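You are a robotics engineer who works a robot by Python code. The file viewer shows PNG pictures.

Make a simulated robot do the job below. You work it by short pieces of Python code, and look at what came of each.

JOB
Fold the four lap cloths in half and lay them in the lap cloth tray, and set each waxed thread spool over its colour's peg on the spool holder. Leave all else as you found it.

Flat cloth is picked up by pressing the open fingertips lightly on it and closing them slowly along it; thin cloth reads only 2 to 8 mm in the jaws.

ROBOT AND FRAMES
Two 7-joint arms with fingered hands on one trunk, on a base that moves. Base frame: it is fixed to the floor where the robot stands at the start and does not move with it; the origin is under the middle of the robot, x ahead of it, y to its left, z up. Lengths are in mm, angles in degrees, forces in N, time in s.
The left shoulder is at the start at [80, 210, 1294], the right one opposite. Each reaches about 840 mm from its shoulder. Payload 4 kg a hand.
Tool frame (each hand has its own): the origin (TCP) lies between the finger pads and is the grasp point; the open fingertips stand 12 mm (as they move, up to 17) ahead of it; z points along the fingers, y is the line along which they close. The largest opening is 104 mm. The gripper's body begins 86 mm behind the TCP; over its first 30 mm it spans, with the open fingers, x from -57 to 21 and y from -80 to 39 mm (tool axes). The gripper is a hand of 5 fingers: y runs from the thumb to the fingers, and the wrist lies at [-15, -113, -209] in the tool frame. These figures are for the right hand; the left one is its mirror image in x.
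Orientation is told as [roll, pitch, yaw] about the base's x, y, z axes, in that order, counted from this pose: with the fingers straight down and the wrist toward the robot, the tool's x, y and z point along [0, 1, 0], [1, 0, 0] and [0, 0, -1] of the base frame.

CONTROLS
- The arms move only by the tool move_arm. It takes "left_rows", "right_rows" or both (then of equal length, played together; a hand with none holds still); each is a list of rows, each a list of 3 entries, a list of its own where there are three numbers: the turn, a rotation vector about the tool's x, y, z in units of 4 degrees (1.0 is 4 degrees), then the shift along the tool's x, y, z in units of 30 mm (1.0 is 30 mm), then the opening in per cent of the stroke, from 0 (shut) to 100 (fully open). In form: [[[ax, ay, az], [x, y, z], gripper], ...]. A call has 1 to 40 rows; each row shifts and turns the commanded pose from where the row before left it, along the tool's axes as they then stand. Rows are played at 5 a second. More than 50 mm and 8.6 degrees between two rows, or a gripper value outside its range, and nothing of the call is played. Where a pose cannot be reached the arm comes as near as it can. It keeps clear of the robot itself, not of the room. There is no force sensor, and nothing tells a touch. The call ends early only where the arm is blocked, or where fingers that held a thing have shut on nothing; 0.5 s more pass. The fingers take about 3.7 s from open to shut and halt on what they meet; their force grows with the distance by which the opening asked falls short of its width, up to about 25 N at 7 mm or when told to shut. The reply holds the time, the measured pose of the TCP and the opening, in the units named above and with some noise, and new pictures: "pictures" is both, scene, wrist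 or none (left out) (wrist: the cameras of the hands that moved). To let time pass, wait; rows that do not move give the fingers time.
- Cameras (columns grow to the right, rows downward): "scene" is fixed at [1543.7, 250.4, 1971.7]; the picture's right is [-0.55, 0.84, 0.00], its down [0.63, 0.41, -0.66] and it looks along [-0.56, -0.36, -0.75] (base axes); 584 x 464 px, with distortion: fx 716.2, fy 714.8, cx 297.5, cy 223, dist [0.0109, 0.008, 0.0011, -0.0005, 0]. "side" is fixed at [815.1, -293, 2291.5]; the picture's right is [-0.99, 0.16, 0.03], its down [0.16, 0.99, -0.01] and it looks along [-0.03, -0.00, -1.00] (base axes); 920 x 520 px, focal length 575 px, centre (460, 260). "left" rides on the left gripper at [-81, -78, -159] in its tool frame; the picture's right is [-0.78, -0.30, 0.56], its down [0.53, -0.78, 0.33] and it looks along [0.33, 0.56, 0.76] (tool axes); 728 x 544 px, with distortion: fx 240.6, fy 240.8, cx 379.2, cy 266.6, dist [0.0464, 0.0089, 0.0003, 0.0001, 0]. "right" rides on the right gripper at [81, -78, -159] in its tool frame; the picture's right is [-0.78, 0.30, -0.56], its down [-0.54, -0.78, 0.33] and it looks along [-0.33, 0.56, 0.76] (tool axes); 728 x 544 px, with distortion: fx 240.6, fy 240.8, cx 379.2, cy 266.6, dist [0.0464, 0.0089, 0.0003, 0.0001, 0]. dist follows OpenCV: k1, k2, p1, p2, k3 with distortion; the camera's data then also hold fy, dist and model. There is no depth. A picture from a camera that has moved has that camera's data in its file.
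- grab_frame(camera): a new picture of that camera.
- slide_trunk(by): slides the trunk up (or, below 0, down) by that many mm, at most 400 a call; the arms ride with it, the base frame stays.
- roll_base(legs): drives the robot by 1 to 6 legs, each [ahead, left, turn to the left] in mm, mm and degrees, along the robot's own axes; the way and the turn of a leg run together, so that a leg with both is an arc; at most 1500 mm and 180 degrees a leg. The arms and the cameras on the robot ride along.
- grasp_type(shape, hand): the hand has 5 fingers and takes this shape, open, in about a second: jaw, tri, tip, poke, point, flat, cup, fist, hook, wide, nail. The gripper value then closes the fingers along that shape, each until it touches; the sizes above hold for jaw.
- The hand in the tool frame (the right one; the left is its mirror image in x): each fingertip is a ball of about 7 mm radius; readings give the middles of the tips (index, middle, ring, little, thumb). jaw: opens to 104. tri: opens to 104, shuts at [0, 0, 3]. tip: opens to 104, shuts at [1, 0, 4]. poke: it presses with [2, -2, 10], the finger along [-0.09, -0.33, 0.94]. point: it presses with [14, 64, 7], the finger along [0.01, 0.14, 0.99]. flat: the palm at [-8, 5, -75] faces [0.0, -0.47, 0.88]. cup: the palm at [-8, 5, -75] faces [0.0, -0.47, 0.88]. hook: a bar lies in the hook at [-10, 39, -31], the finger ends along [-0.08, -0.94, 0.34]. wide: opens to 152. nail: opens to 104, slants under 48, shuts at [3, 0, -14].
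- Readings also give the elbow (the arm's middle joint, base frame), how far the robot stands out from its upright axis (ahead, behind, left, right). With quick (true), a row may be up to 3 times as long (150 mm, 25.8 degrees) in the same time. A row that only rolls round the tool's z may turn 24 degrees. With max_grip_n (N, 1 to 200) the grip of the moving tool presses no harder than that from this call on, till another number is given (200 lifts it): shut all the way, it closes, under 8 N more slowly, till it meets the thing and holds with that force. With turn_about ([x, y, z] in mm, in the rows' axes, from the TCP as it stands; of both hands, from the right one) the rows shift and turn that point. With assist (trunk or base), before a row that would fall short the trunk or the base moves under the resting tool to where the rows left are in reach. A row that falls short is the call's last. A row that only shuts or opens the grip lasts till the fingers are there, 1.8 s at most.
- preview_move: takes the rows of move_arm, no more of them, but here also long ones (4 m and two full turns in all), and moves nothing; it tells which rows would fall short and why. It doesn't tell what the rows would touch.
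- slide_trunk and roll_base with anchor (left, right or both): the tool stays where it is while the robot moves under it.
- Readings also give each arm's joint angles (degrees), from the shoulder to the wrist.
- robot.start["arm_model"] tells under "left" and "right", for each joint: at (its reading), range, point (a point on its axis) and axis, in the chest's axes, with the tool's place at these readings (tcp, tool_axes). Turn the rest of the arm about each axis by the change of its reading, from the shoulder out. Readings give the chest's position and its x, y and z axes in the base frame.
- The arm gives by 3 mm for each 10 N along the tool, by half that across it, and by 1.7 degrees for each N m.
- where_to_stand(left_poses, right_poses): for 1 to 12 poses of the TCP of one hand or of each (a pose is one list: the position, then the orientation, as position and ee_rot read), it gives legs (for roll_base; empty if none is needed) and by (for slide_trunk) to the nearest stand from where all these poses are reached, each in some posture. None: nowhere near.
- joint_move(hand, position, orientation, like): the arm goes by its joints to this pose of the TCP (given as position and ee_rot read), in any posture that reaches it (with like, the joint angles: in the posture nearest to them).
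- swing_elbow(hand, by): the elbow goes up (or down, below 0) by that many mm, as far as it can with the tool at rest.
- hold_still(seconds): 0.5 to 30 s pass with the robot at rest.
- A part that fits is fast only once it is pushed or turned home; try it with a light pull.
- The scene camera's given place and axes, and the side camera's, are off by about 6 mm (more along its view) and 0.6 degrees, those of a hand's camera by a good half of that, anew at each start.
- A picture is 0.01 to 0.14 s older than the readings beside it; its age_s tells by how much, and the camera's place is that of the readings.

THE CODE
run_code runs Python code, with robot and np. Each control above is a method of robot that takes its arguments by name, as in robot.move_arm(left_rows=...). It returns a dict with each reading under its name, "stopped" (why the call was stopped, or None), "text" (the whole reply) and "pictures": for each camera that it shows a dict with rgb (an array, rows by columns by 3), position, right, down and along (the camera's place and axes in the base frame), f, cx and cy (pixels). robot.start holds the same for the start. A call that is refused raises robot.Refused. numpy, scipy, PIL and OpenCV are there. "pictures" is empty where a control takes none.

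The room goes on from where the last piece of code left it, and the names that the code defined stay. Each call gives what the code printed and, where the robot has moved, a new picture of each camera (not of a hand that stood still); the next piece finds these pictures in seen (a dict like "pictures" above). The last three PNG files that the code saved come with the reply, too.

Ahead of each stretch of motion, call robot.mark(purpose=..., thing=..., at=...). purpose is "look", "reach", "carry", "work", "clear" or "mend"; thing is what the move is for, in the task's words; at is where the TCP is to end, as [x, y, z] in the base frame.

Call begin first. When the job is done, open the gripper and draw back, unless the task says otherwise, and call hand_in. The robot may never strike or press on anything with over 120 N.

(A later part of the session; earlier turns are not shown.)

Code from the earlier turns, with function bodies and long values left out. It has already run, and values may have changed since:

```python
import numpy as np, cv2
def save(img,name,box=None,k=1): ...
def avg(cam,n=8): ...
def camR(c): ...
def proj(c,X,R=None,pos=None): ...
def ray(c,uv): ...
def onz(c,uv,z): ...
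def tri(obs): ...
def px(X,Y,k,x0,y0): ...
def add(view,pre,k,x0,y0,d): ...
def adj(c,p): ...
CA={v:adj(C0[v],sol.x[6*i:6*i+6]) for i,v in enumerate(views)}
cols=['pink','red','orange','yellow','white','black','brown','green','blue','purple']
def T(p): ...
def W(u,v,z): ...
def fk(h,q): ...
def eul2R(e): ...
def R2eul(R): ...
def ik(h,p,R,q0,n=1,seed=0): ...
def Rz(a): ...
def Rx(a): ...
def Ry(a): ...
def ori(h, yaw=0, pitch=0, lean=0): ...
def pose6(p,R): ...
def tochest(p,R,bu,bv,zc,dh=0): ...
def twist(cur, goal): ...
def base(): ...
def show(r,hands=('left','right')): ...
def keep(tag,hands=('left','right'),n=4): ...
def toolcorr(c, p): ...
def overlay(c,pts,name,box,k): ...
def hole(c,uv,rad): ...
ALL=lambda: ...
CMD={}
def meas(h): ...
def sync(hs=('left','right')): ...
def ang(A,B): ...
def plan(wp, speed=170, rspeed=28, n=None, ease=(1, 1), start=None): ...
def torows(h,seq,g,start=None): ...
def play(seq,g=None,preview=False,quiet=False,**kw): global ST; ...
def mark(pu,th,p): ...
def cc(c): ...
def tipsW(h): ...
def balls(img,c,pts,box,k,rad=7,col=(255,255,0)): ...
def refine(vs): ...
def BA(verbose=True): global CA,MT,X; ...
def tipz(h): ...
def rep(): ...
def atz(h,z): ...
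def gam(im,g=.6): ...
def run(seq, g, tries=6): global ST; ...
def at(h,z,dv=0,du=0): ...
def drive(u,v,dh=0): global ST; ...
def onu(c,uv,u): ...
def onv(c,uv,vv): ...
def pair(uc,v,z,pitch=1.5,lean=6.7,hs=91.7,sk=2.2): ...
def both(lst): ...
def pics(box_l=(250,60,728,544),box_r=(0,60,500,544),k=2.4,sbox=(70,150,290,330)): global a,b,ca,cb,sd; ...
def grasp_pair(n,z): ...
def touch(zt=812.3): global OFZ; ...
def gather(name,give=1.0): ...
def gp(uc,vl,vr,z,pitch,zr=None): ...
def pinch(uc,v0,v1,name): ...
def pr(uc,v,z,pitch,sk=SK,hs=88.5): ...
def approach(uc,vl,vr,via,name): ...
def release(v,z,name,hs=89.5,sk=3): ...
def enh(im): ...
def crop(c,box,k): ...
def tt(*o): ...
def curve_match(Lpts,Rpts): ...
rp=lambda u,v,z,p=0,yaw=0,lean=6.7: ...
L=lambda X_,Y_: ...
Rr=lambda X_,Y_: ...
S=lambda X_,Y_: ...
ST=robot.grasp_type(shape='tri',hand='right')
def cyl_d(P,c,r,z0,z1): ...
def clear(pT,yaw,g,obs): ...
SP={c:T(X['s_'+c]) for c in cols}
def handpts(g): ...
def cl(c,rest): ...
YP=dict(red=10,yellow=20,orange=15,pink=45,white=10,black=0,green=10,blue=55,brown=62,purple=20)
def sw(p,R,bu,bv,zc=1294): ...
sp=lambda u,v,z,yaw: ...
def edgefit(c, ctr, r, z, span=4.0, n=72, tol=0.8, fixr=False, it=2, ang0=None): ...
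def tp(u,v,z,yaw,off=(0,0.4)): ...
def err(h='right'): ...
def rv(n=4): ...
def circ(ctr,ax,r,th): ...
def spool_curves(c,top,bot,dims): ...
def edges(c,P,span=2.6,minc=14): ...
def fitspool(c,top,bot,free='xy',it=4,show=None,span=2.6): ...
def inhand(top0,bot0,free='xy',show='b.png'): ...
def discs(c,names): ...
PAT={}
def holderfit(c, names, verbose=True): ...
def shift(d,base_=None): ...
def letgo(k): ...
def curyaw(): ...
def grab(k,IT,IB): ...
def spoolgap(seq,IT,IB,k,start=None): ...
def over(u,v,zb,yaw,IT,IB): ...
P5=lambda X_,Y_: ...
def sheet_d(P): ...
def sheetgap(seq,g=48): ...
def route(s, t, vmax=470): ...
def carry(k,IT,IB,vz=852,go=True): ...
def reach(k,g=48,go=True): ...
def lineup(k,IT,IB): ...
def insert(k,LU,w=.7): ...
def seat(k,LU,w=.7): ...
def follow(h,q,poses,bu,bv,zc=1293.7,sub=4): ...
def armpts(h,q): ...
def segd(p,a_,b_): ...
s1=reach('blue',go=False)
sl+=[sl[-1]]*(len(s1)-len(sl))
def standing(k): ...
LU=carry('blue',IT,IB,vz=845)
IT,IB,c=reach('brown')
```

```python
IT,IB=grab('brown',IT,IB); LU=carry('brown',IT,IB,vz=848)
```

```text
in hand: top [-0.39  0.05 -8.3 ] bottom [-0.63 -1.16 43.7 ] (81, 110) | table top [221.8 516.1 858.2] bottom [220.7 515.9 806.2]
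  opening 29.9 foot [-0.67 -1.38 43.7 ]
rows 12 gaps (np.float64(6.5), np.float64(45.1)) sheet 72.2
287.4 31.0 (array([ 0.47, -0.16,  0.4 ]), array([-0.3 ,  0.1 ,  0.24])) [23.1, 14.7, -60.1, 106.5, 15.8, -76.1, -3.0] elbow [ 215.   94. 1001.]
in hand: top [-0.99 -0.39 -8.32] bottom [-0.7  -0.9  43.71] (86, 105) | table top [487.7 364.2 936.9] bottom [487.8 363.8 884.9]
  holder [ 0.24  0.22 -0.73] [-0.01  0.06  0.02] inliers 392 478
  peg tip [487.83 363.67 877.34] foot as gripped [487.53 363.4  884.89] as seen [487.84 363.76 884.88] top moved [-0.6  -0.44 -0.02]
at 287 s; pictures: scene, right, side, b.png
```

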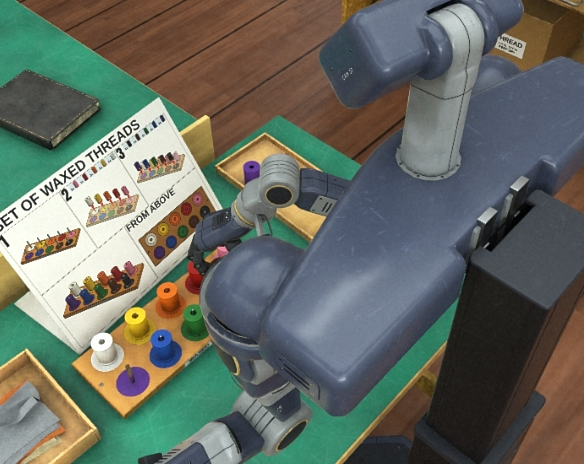

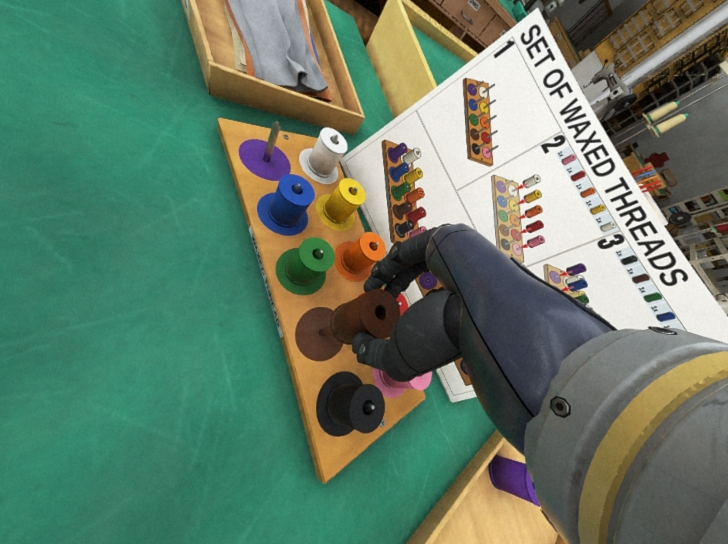

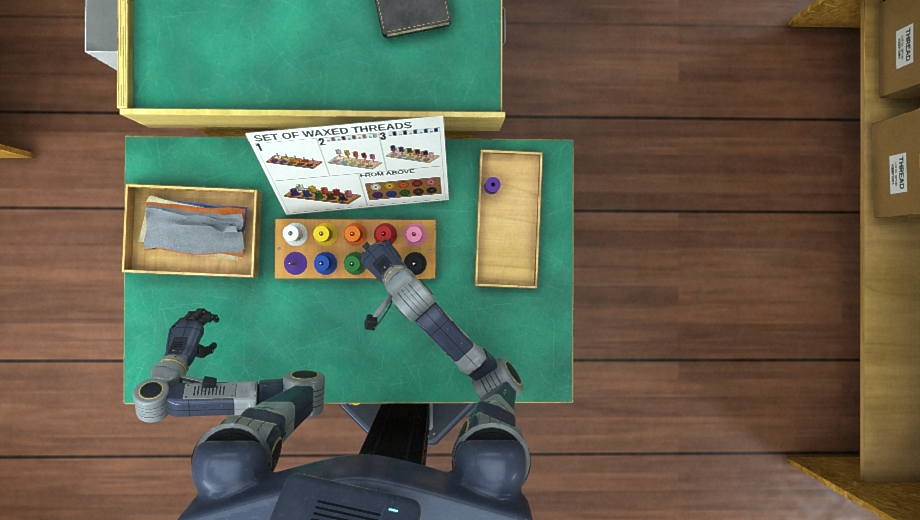

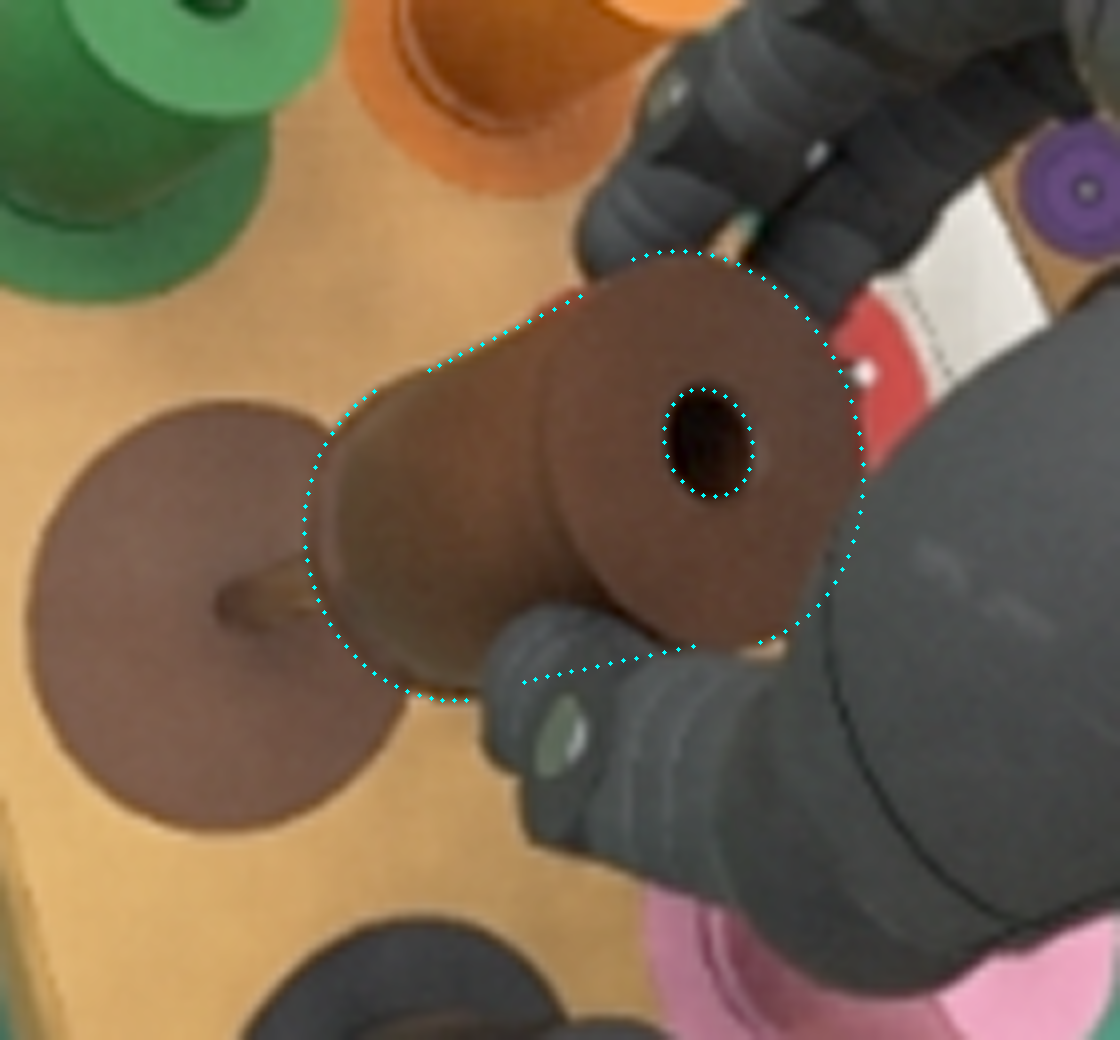

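```python
seat('brown',LU,.6)
YP['purple']=32
IT,IB,c=reach('purple')
```

```text
shift [0.26 0.01] -65.4 turn 0.0
289.6 31.0 (array([ 1.04,  0.51, -0.25]), array([-0.2 , -0.  ,  0.24]))
in hand: top [  0.47  -2.34 -11.53] bottom [ 0.41 -2.15 40.51] (55, 87) | table top [488.2 362.4 874. ] bottom [488.5 362.8 822. ]
rows 14 least gap 4.6 sheet 51.4
295.0 (array([0.46, 0.01, 0.8 ]), array([-0.  ,  0.2 ,  0.04])) [35.1, 37.6, -39.5, 58.3, 46.3, -59.3, -41.1] elbow [ 148.  173. 1047.]
in hand: top [-0.39 -0.77 -7.7 ] bottom [-0.66 -0.72 44.3 ] (113, 125) | table top [215.9 562.9 858. ] bottom [215.9 563.  806. ]
at 295 s; pictures: scene, right, side, a.png, b.png
```

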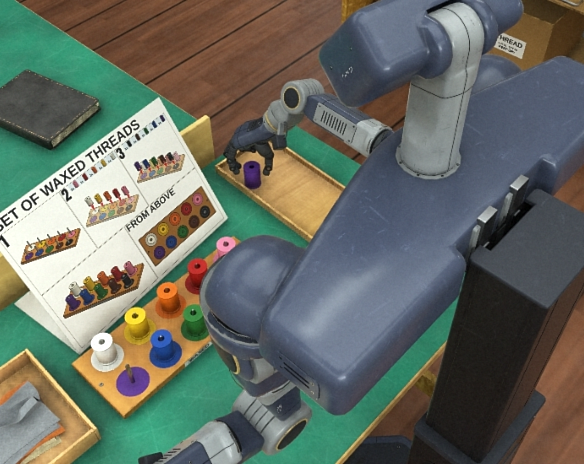

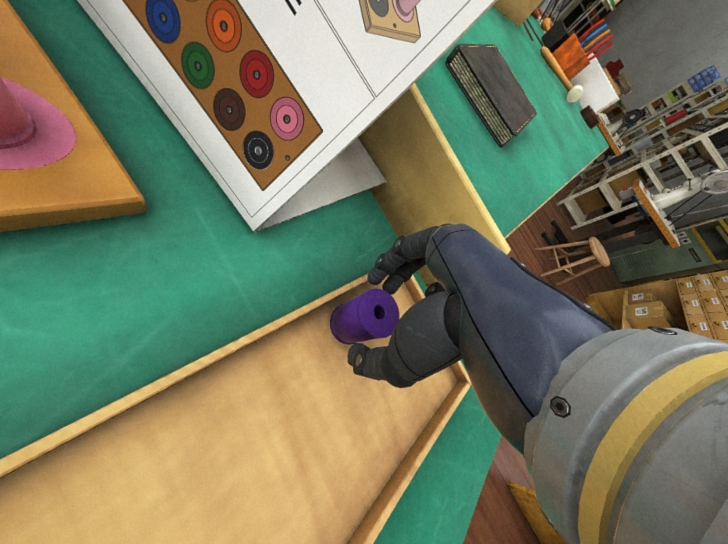

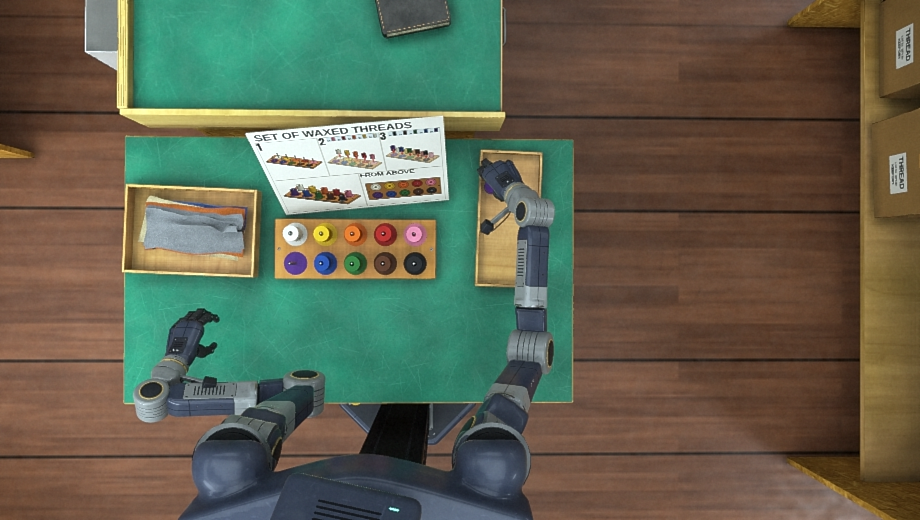

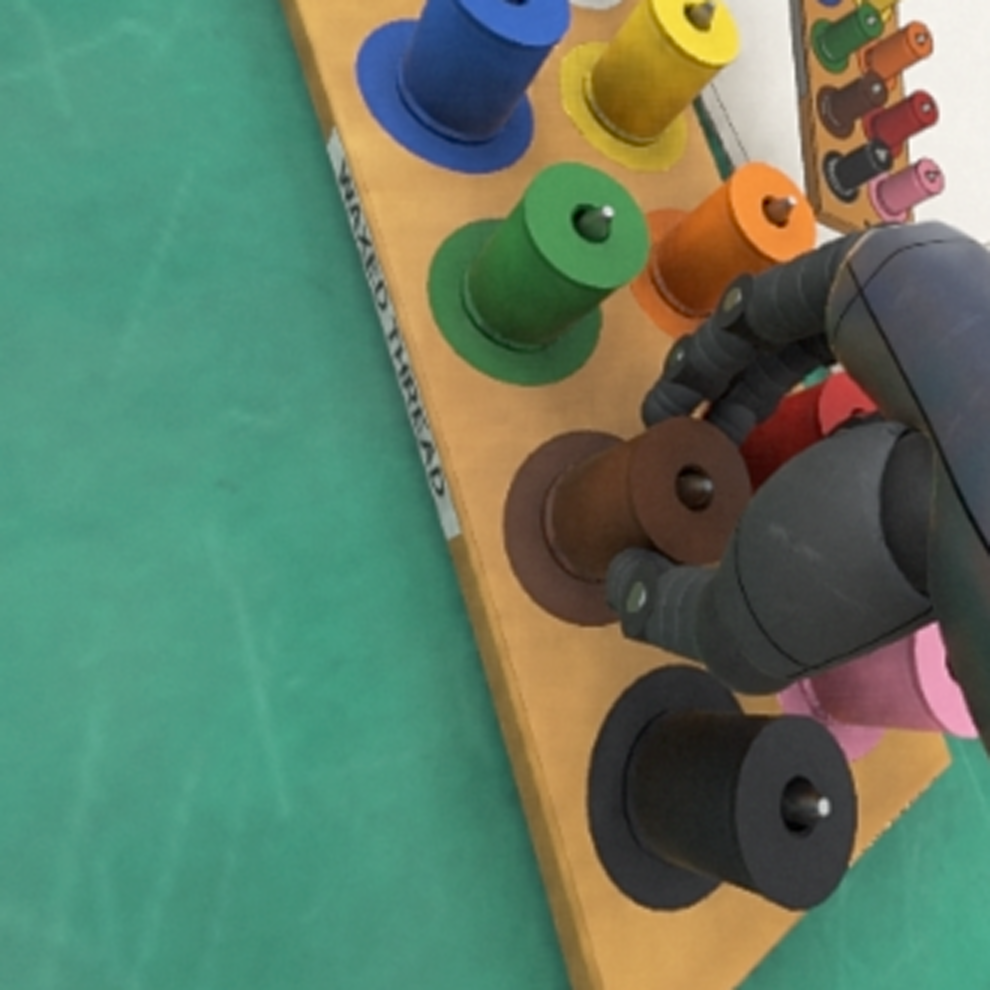

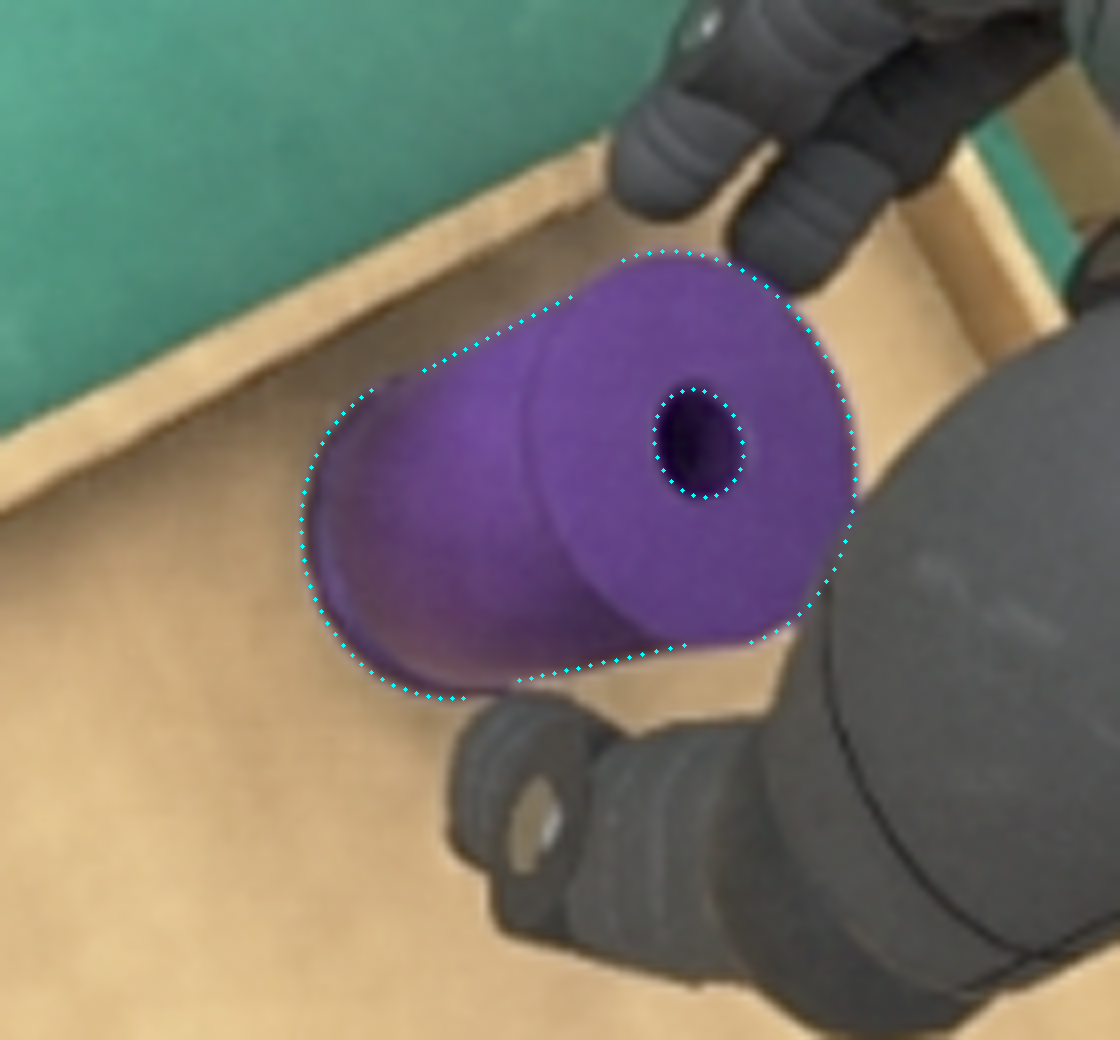

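```python
IT,IB=grab('purple',IT,IB); LU=carry('purple',IT,IB,vz=845)
```

```text
in hand: top [-0.54 -0.18 -7.7 ] bottom [-0.9  -1.19 44.3 ] (103, 117) | table top [216.2 562.9 858.2] bottom [215.5 562.2 806.2]
  opening 31.7 foot [-0.81 -1.24 44.3 ]
rows 19 gaps (np.float64(6.5), np.float64(57.5)) sheet 68.7
301.5 30.7 (array([ 0.37, -0.02, -0.7 ]), array([ 0.1 , -0.1 ,  0.34])) [-27.6, 46.4, -54.1, 68.8, 14.3, -68.6, 38.1] elbow [ 339.  234. 1078.]
in hand: top [-0.33 -0.6  -7.71] bottom [-2.05 -1.14 44.29] (94, 114) | table top [716.1 363.6 935.8] bottom [714.4 364.3 883.8]
  holder [ 0.5   0.07 -0.54] [ 0.01 -0.07  0.02] inliers 275 325
  peg tip [716.08 363.5  877.64] foot as gripped [715.23 363.41 883.81] as seen [714.36 364.32 883.81] top moved [ 0.21 -0.42 -0.01]
at 302 s; pictures: scene, right, side, b.png
```

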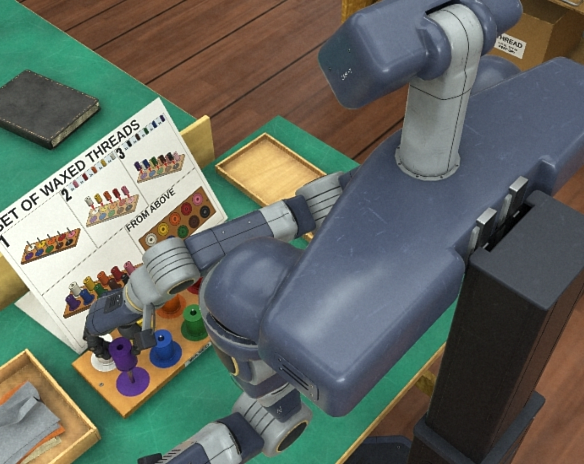

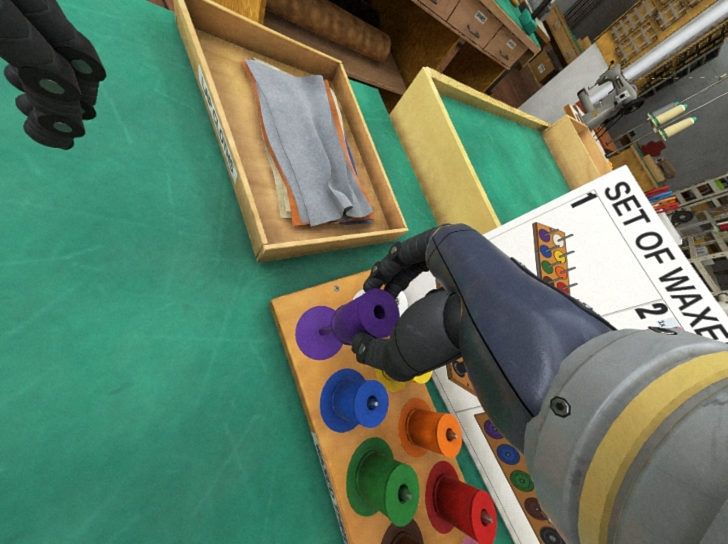

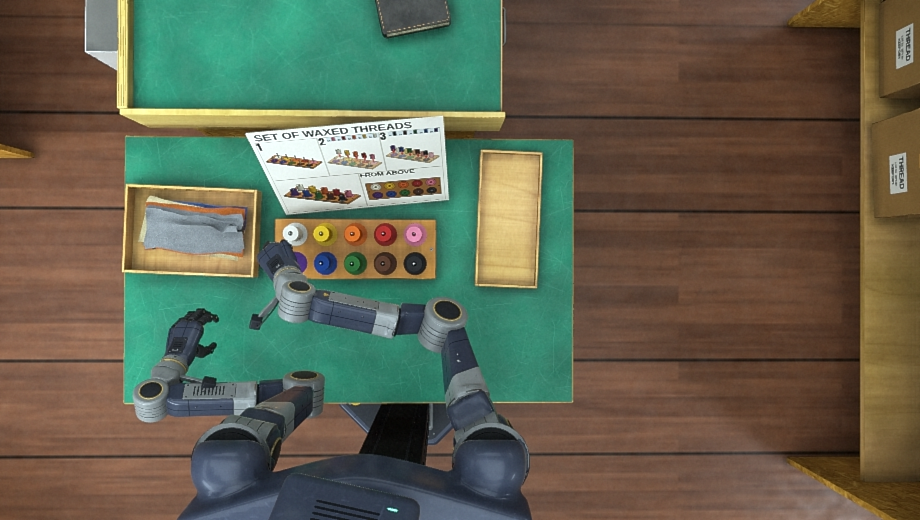

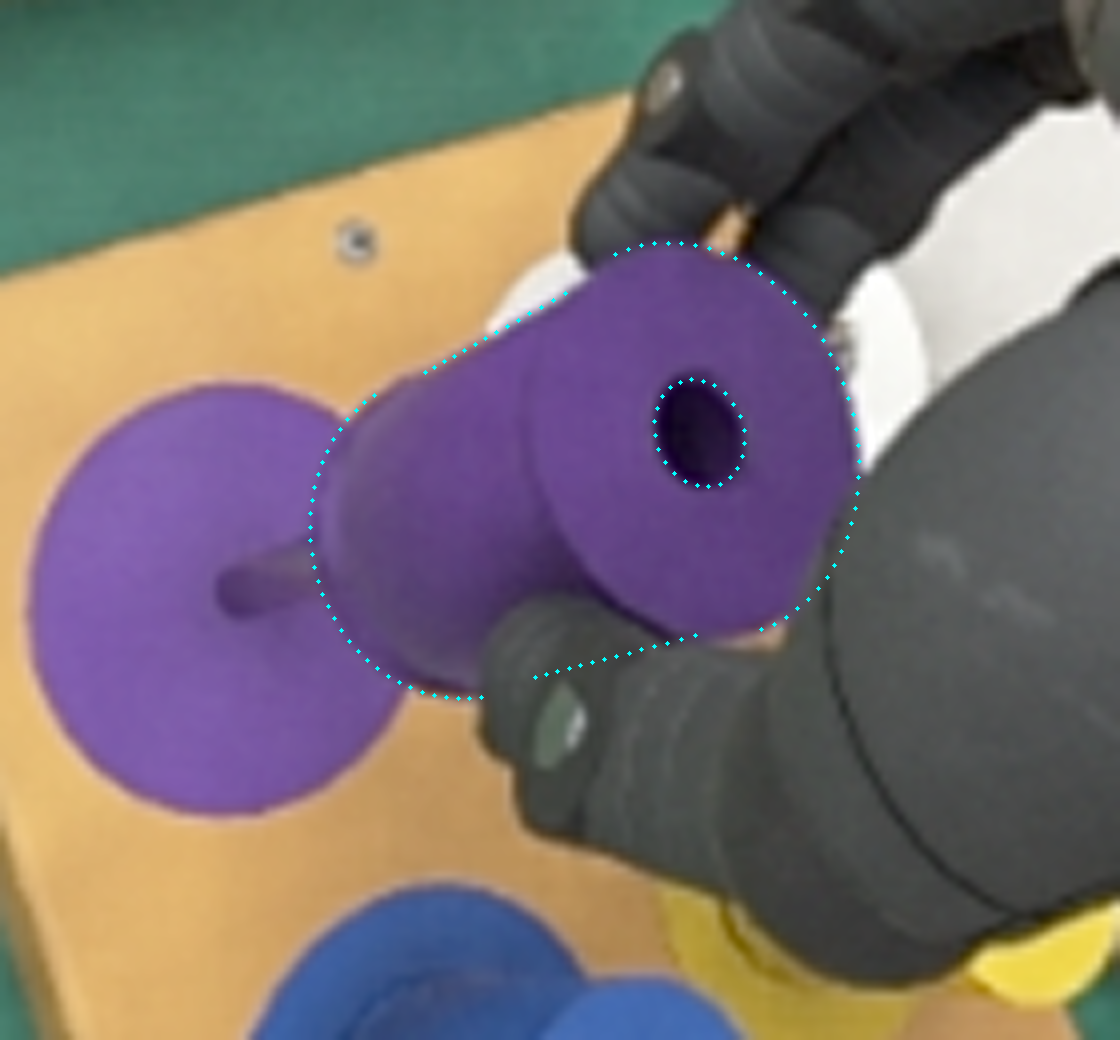

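```python
seat('purple',LU,.7)
s=T(CMD['right'][0])
wp=[(W(s[0],s[1],888),CMD['right'][1]),sp(s[0]-18,s[1]-10,918,40),sp(590,305,955,32),sp(450,240,965,20)]
seq=plan({'right':wp},speed=190); n=len(seq['right'])
g=[48]*3+list(np.round(np.linspace(55,100,n-3)))
print(n,'sheet',sheetgap(seq['right'],100))
mark('clear','purple waxed thread spool',seq['right'][-1][0])
play(seq,g,quiet=True); show(ST)
c=rv(); sd=avg('side',6); save(sd['rgb'],'c.png',(110,110,560,300),3.2); save(gam(c['rgb'],.85),'b.png',(60,0,500,380),3)
```

```text
shift [ 1.57 -0.55] -64.1 turn 1.7
303.7 30.8 (array([ 0.56, -0.12, -0.57]), array([-0.13, -0.21,  0.22]))
in hand: top [-0.81 -0.45 -6.75] bottom [-2.07  1.65 45.29] (65, 86) | table top [716.1 363.6 870.9] bottom [718.1 366.  818.9]
11 sheet 91.2
t 307.9 stopped None base [1013.8, 91.7, -99.6] [465. -41.] chest z 1294.0
left [893.7 196.  892.4] rpy [-7.   0.   0.2] open 46.8 q [ -13.    6.   98.  107.   33. -106.  -73.] elbow [650.  70. 996.]
right [450.5 239.2 964.4] rpy [ 0.2 -0.2 20.2] open 97.8 q [  6. -21. -52. 132. -27. -81.  13.] elbow [ 255.  -79. 1018.]
at 308 s; pictures: scene, right, side, a.png, c.png, b.png
```

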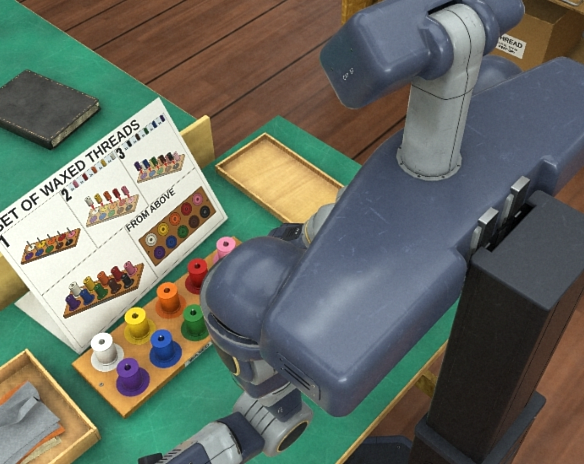

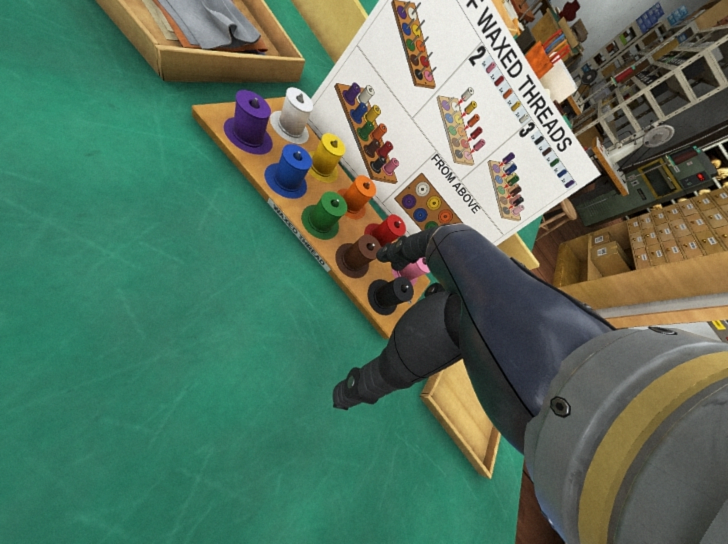

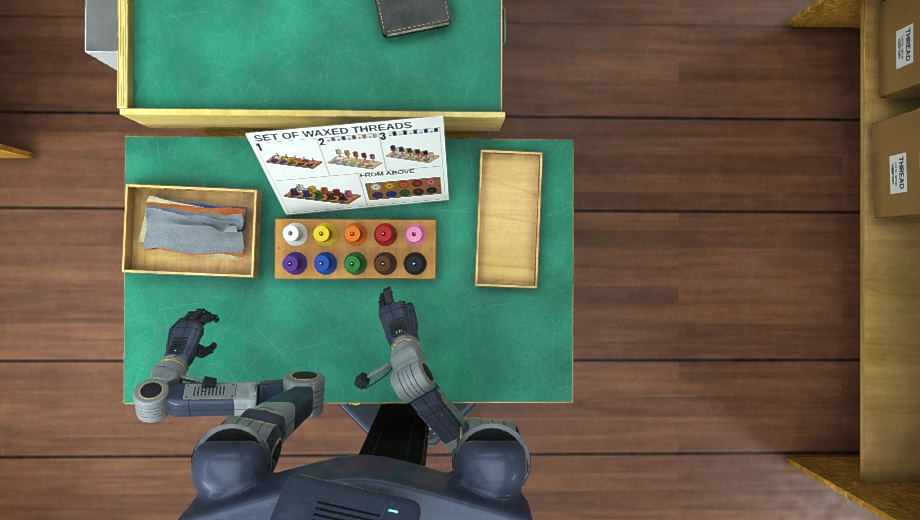

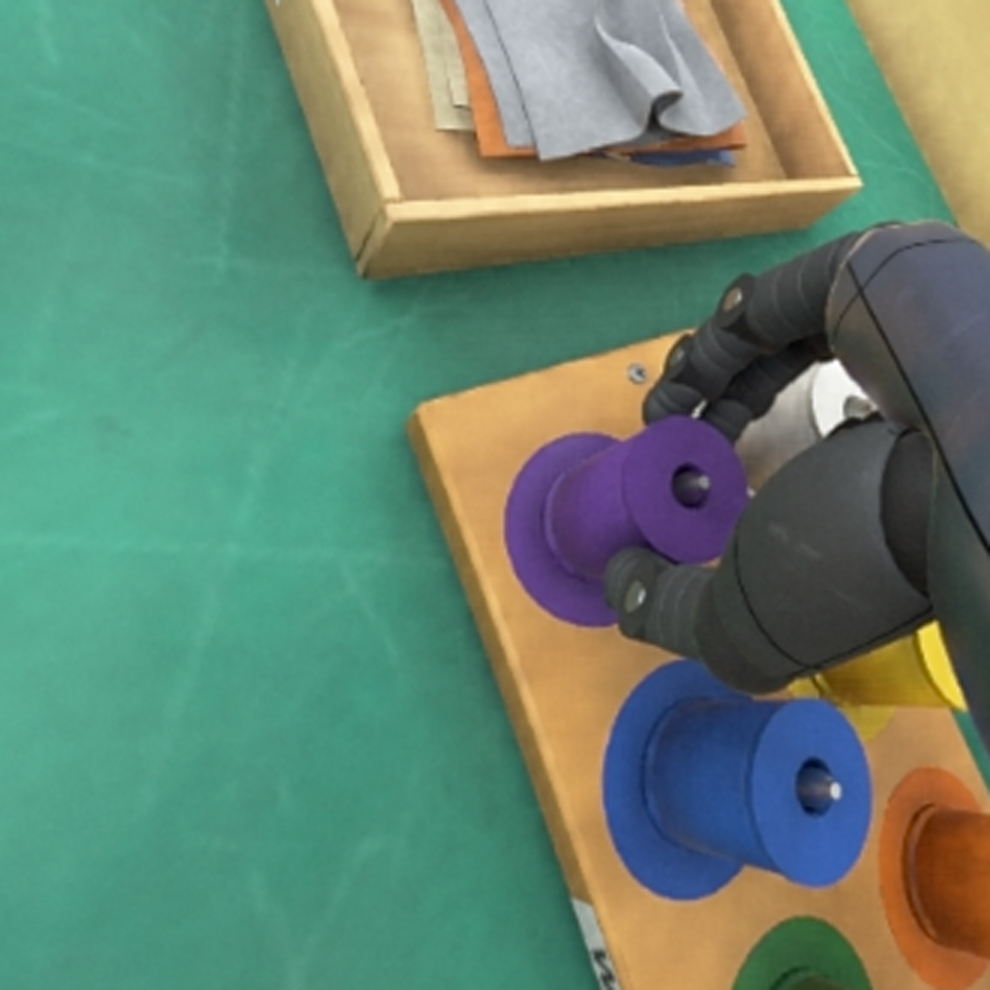

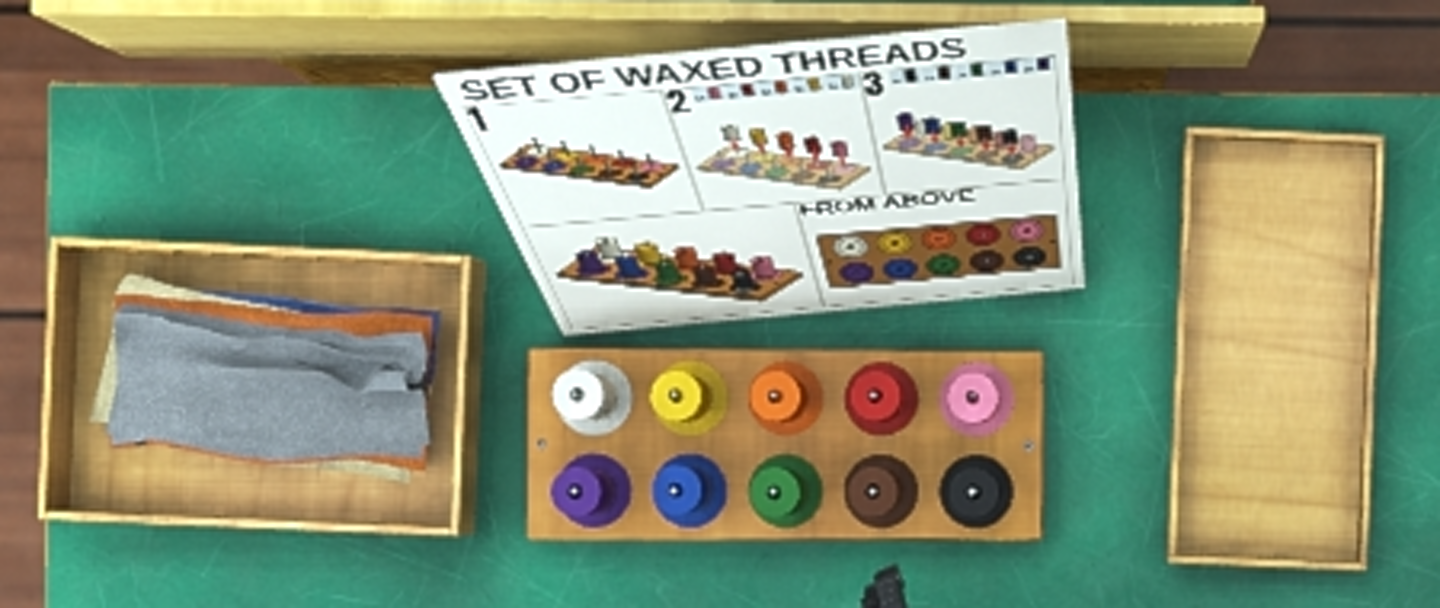

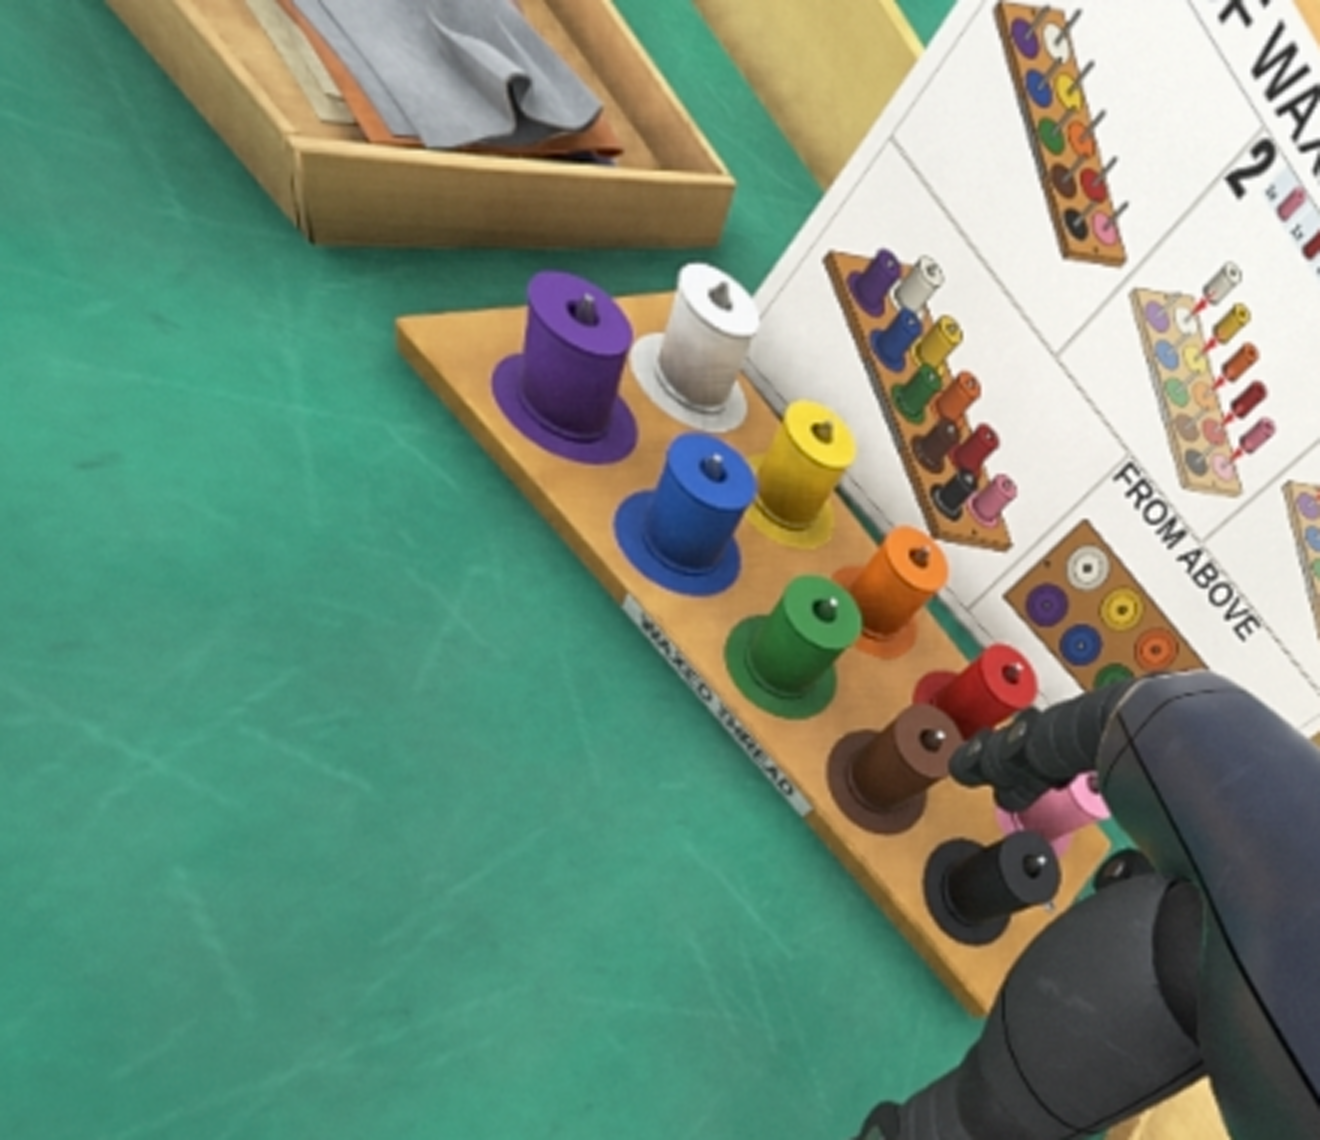

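```python
o=CA['side']['rgb'].astype(float); n_=sd['rgb'].astype(float)
d=np.abs(o-n_*o.mean()/n_.mean()).sum(2)
save(np.vstack([o,np.repeat(np.clip(d*2,0,255)[...,None],3,2)]).astype(np.uint8),'c.png',None,1.3)
for k in cols:
    uv=proj(c,W(*PAT[k][:2],871.5))[0]
    if k!='pink':
        f=edgefit(c,PAT[k],19.1,871.2,span=2.2,fixr=True); print(k,None if f is None else ((f[0]-PAT[k][:2]).round(1),f[2]))
print(ST['left_opening'],ST['right_opening'])
```

```text
red (array([-0.2, -0.4]), 72)
orange (array([ 0.5, -0.8]), 71)
yellow (array([ 0.3, -0.9]), 72)
white (array([-0.9, -0.4]), 69)
black (array([ 0.2, -0.3]), 67)
brown (array([1.1, 0.1]), 57)
green (array([ 0.5, -0.7]), 72)
blue (array([-0.3,  0.4]), 72)
purple (array([ 0. , -0.9]), 70)
46.8 97.8
at 308 s; pictures: c.png
```

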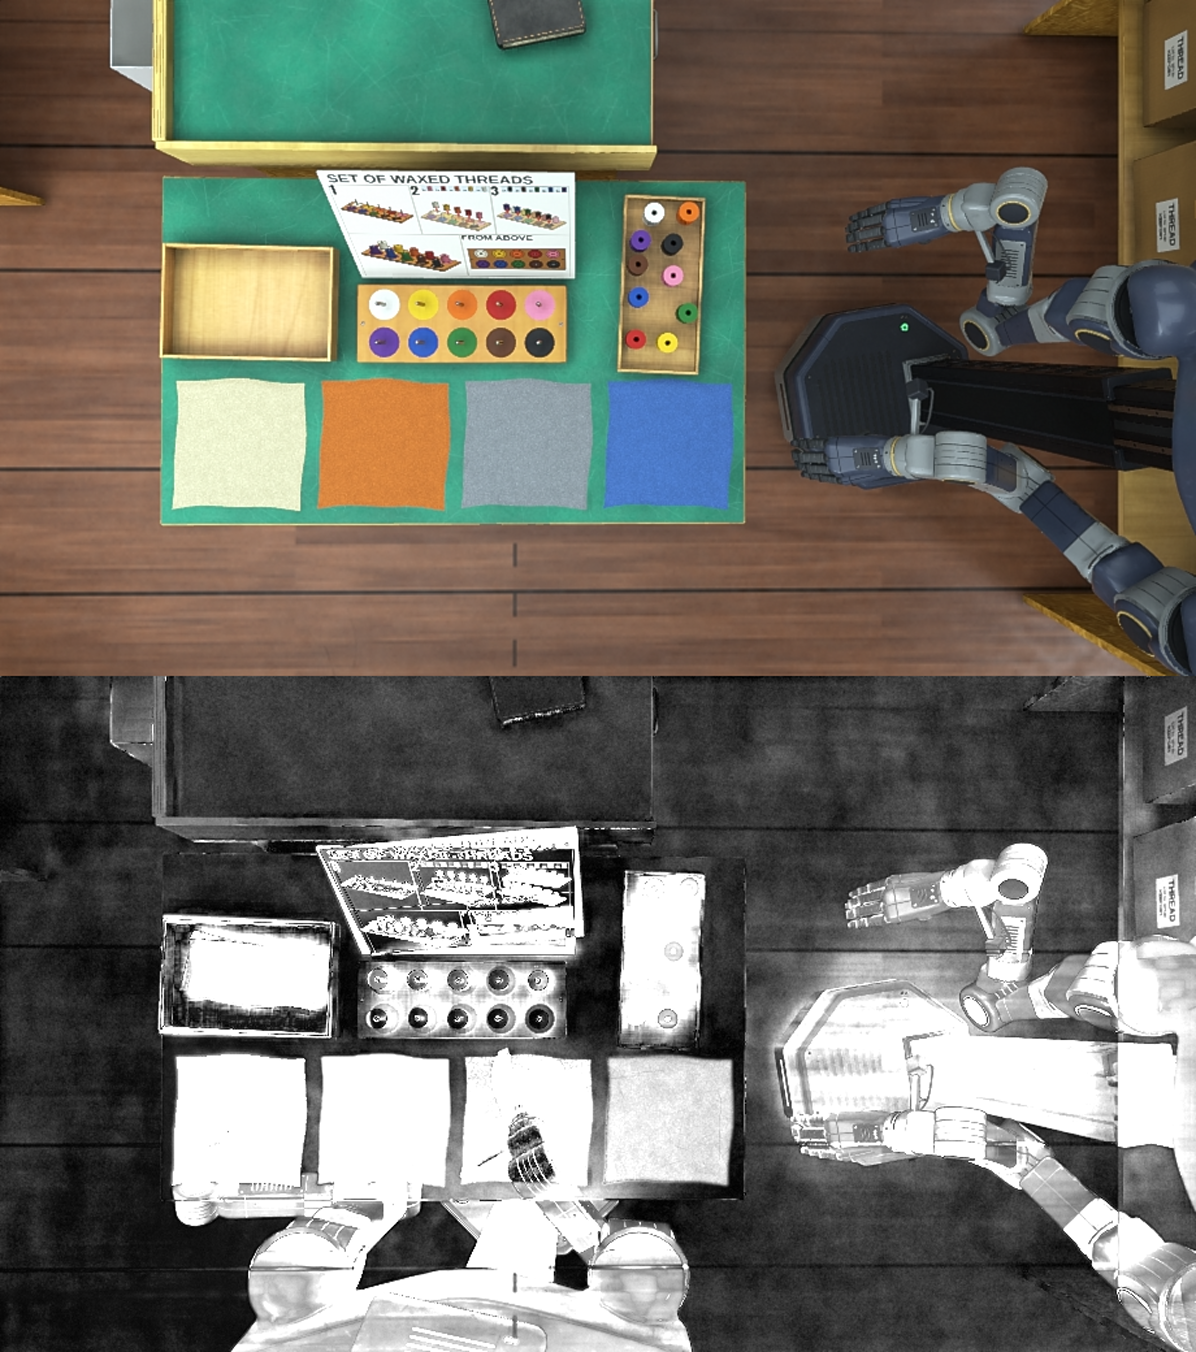

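Request:
hand_in()

```text
Handed in.
```

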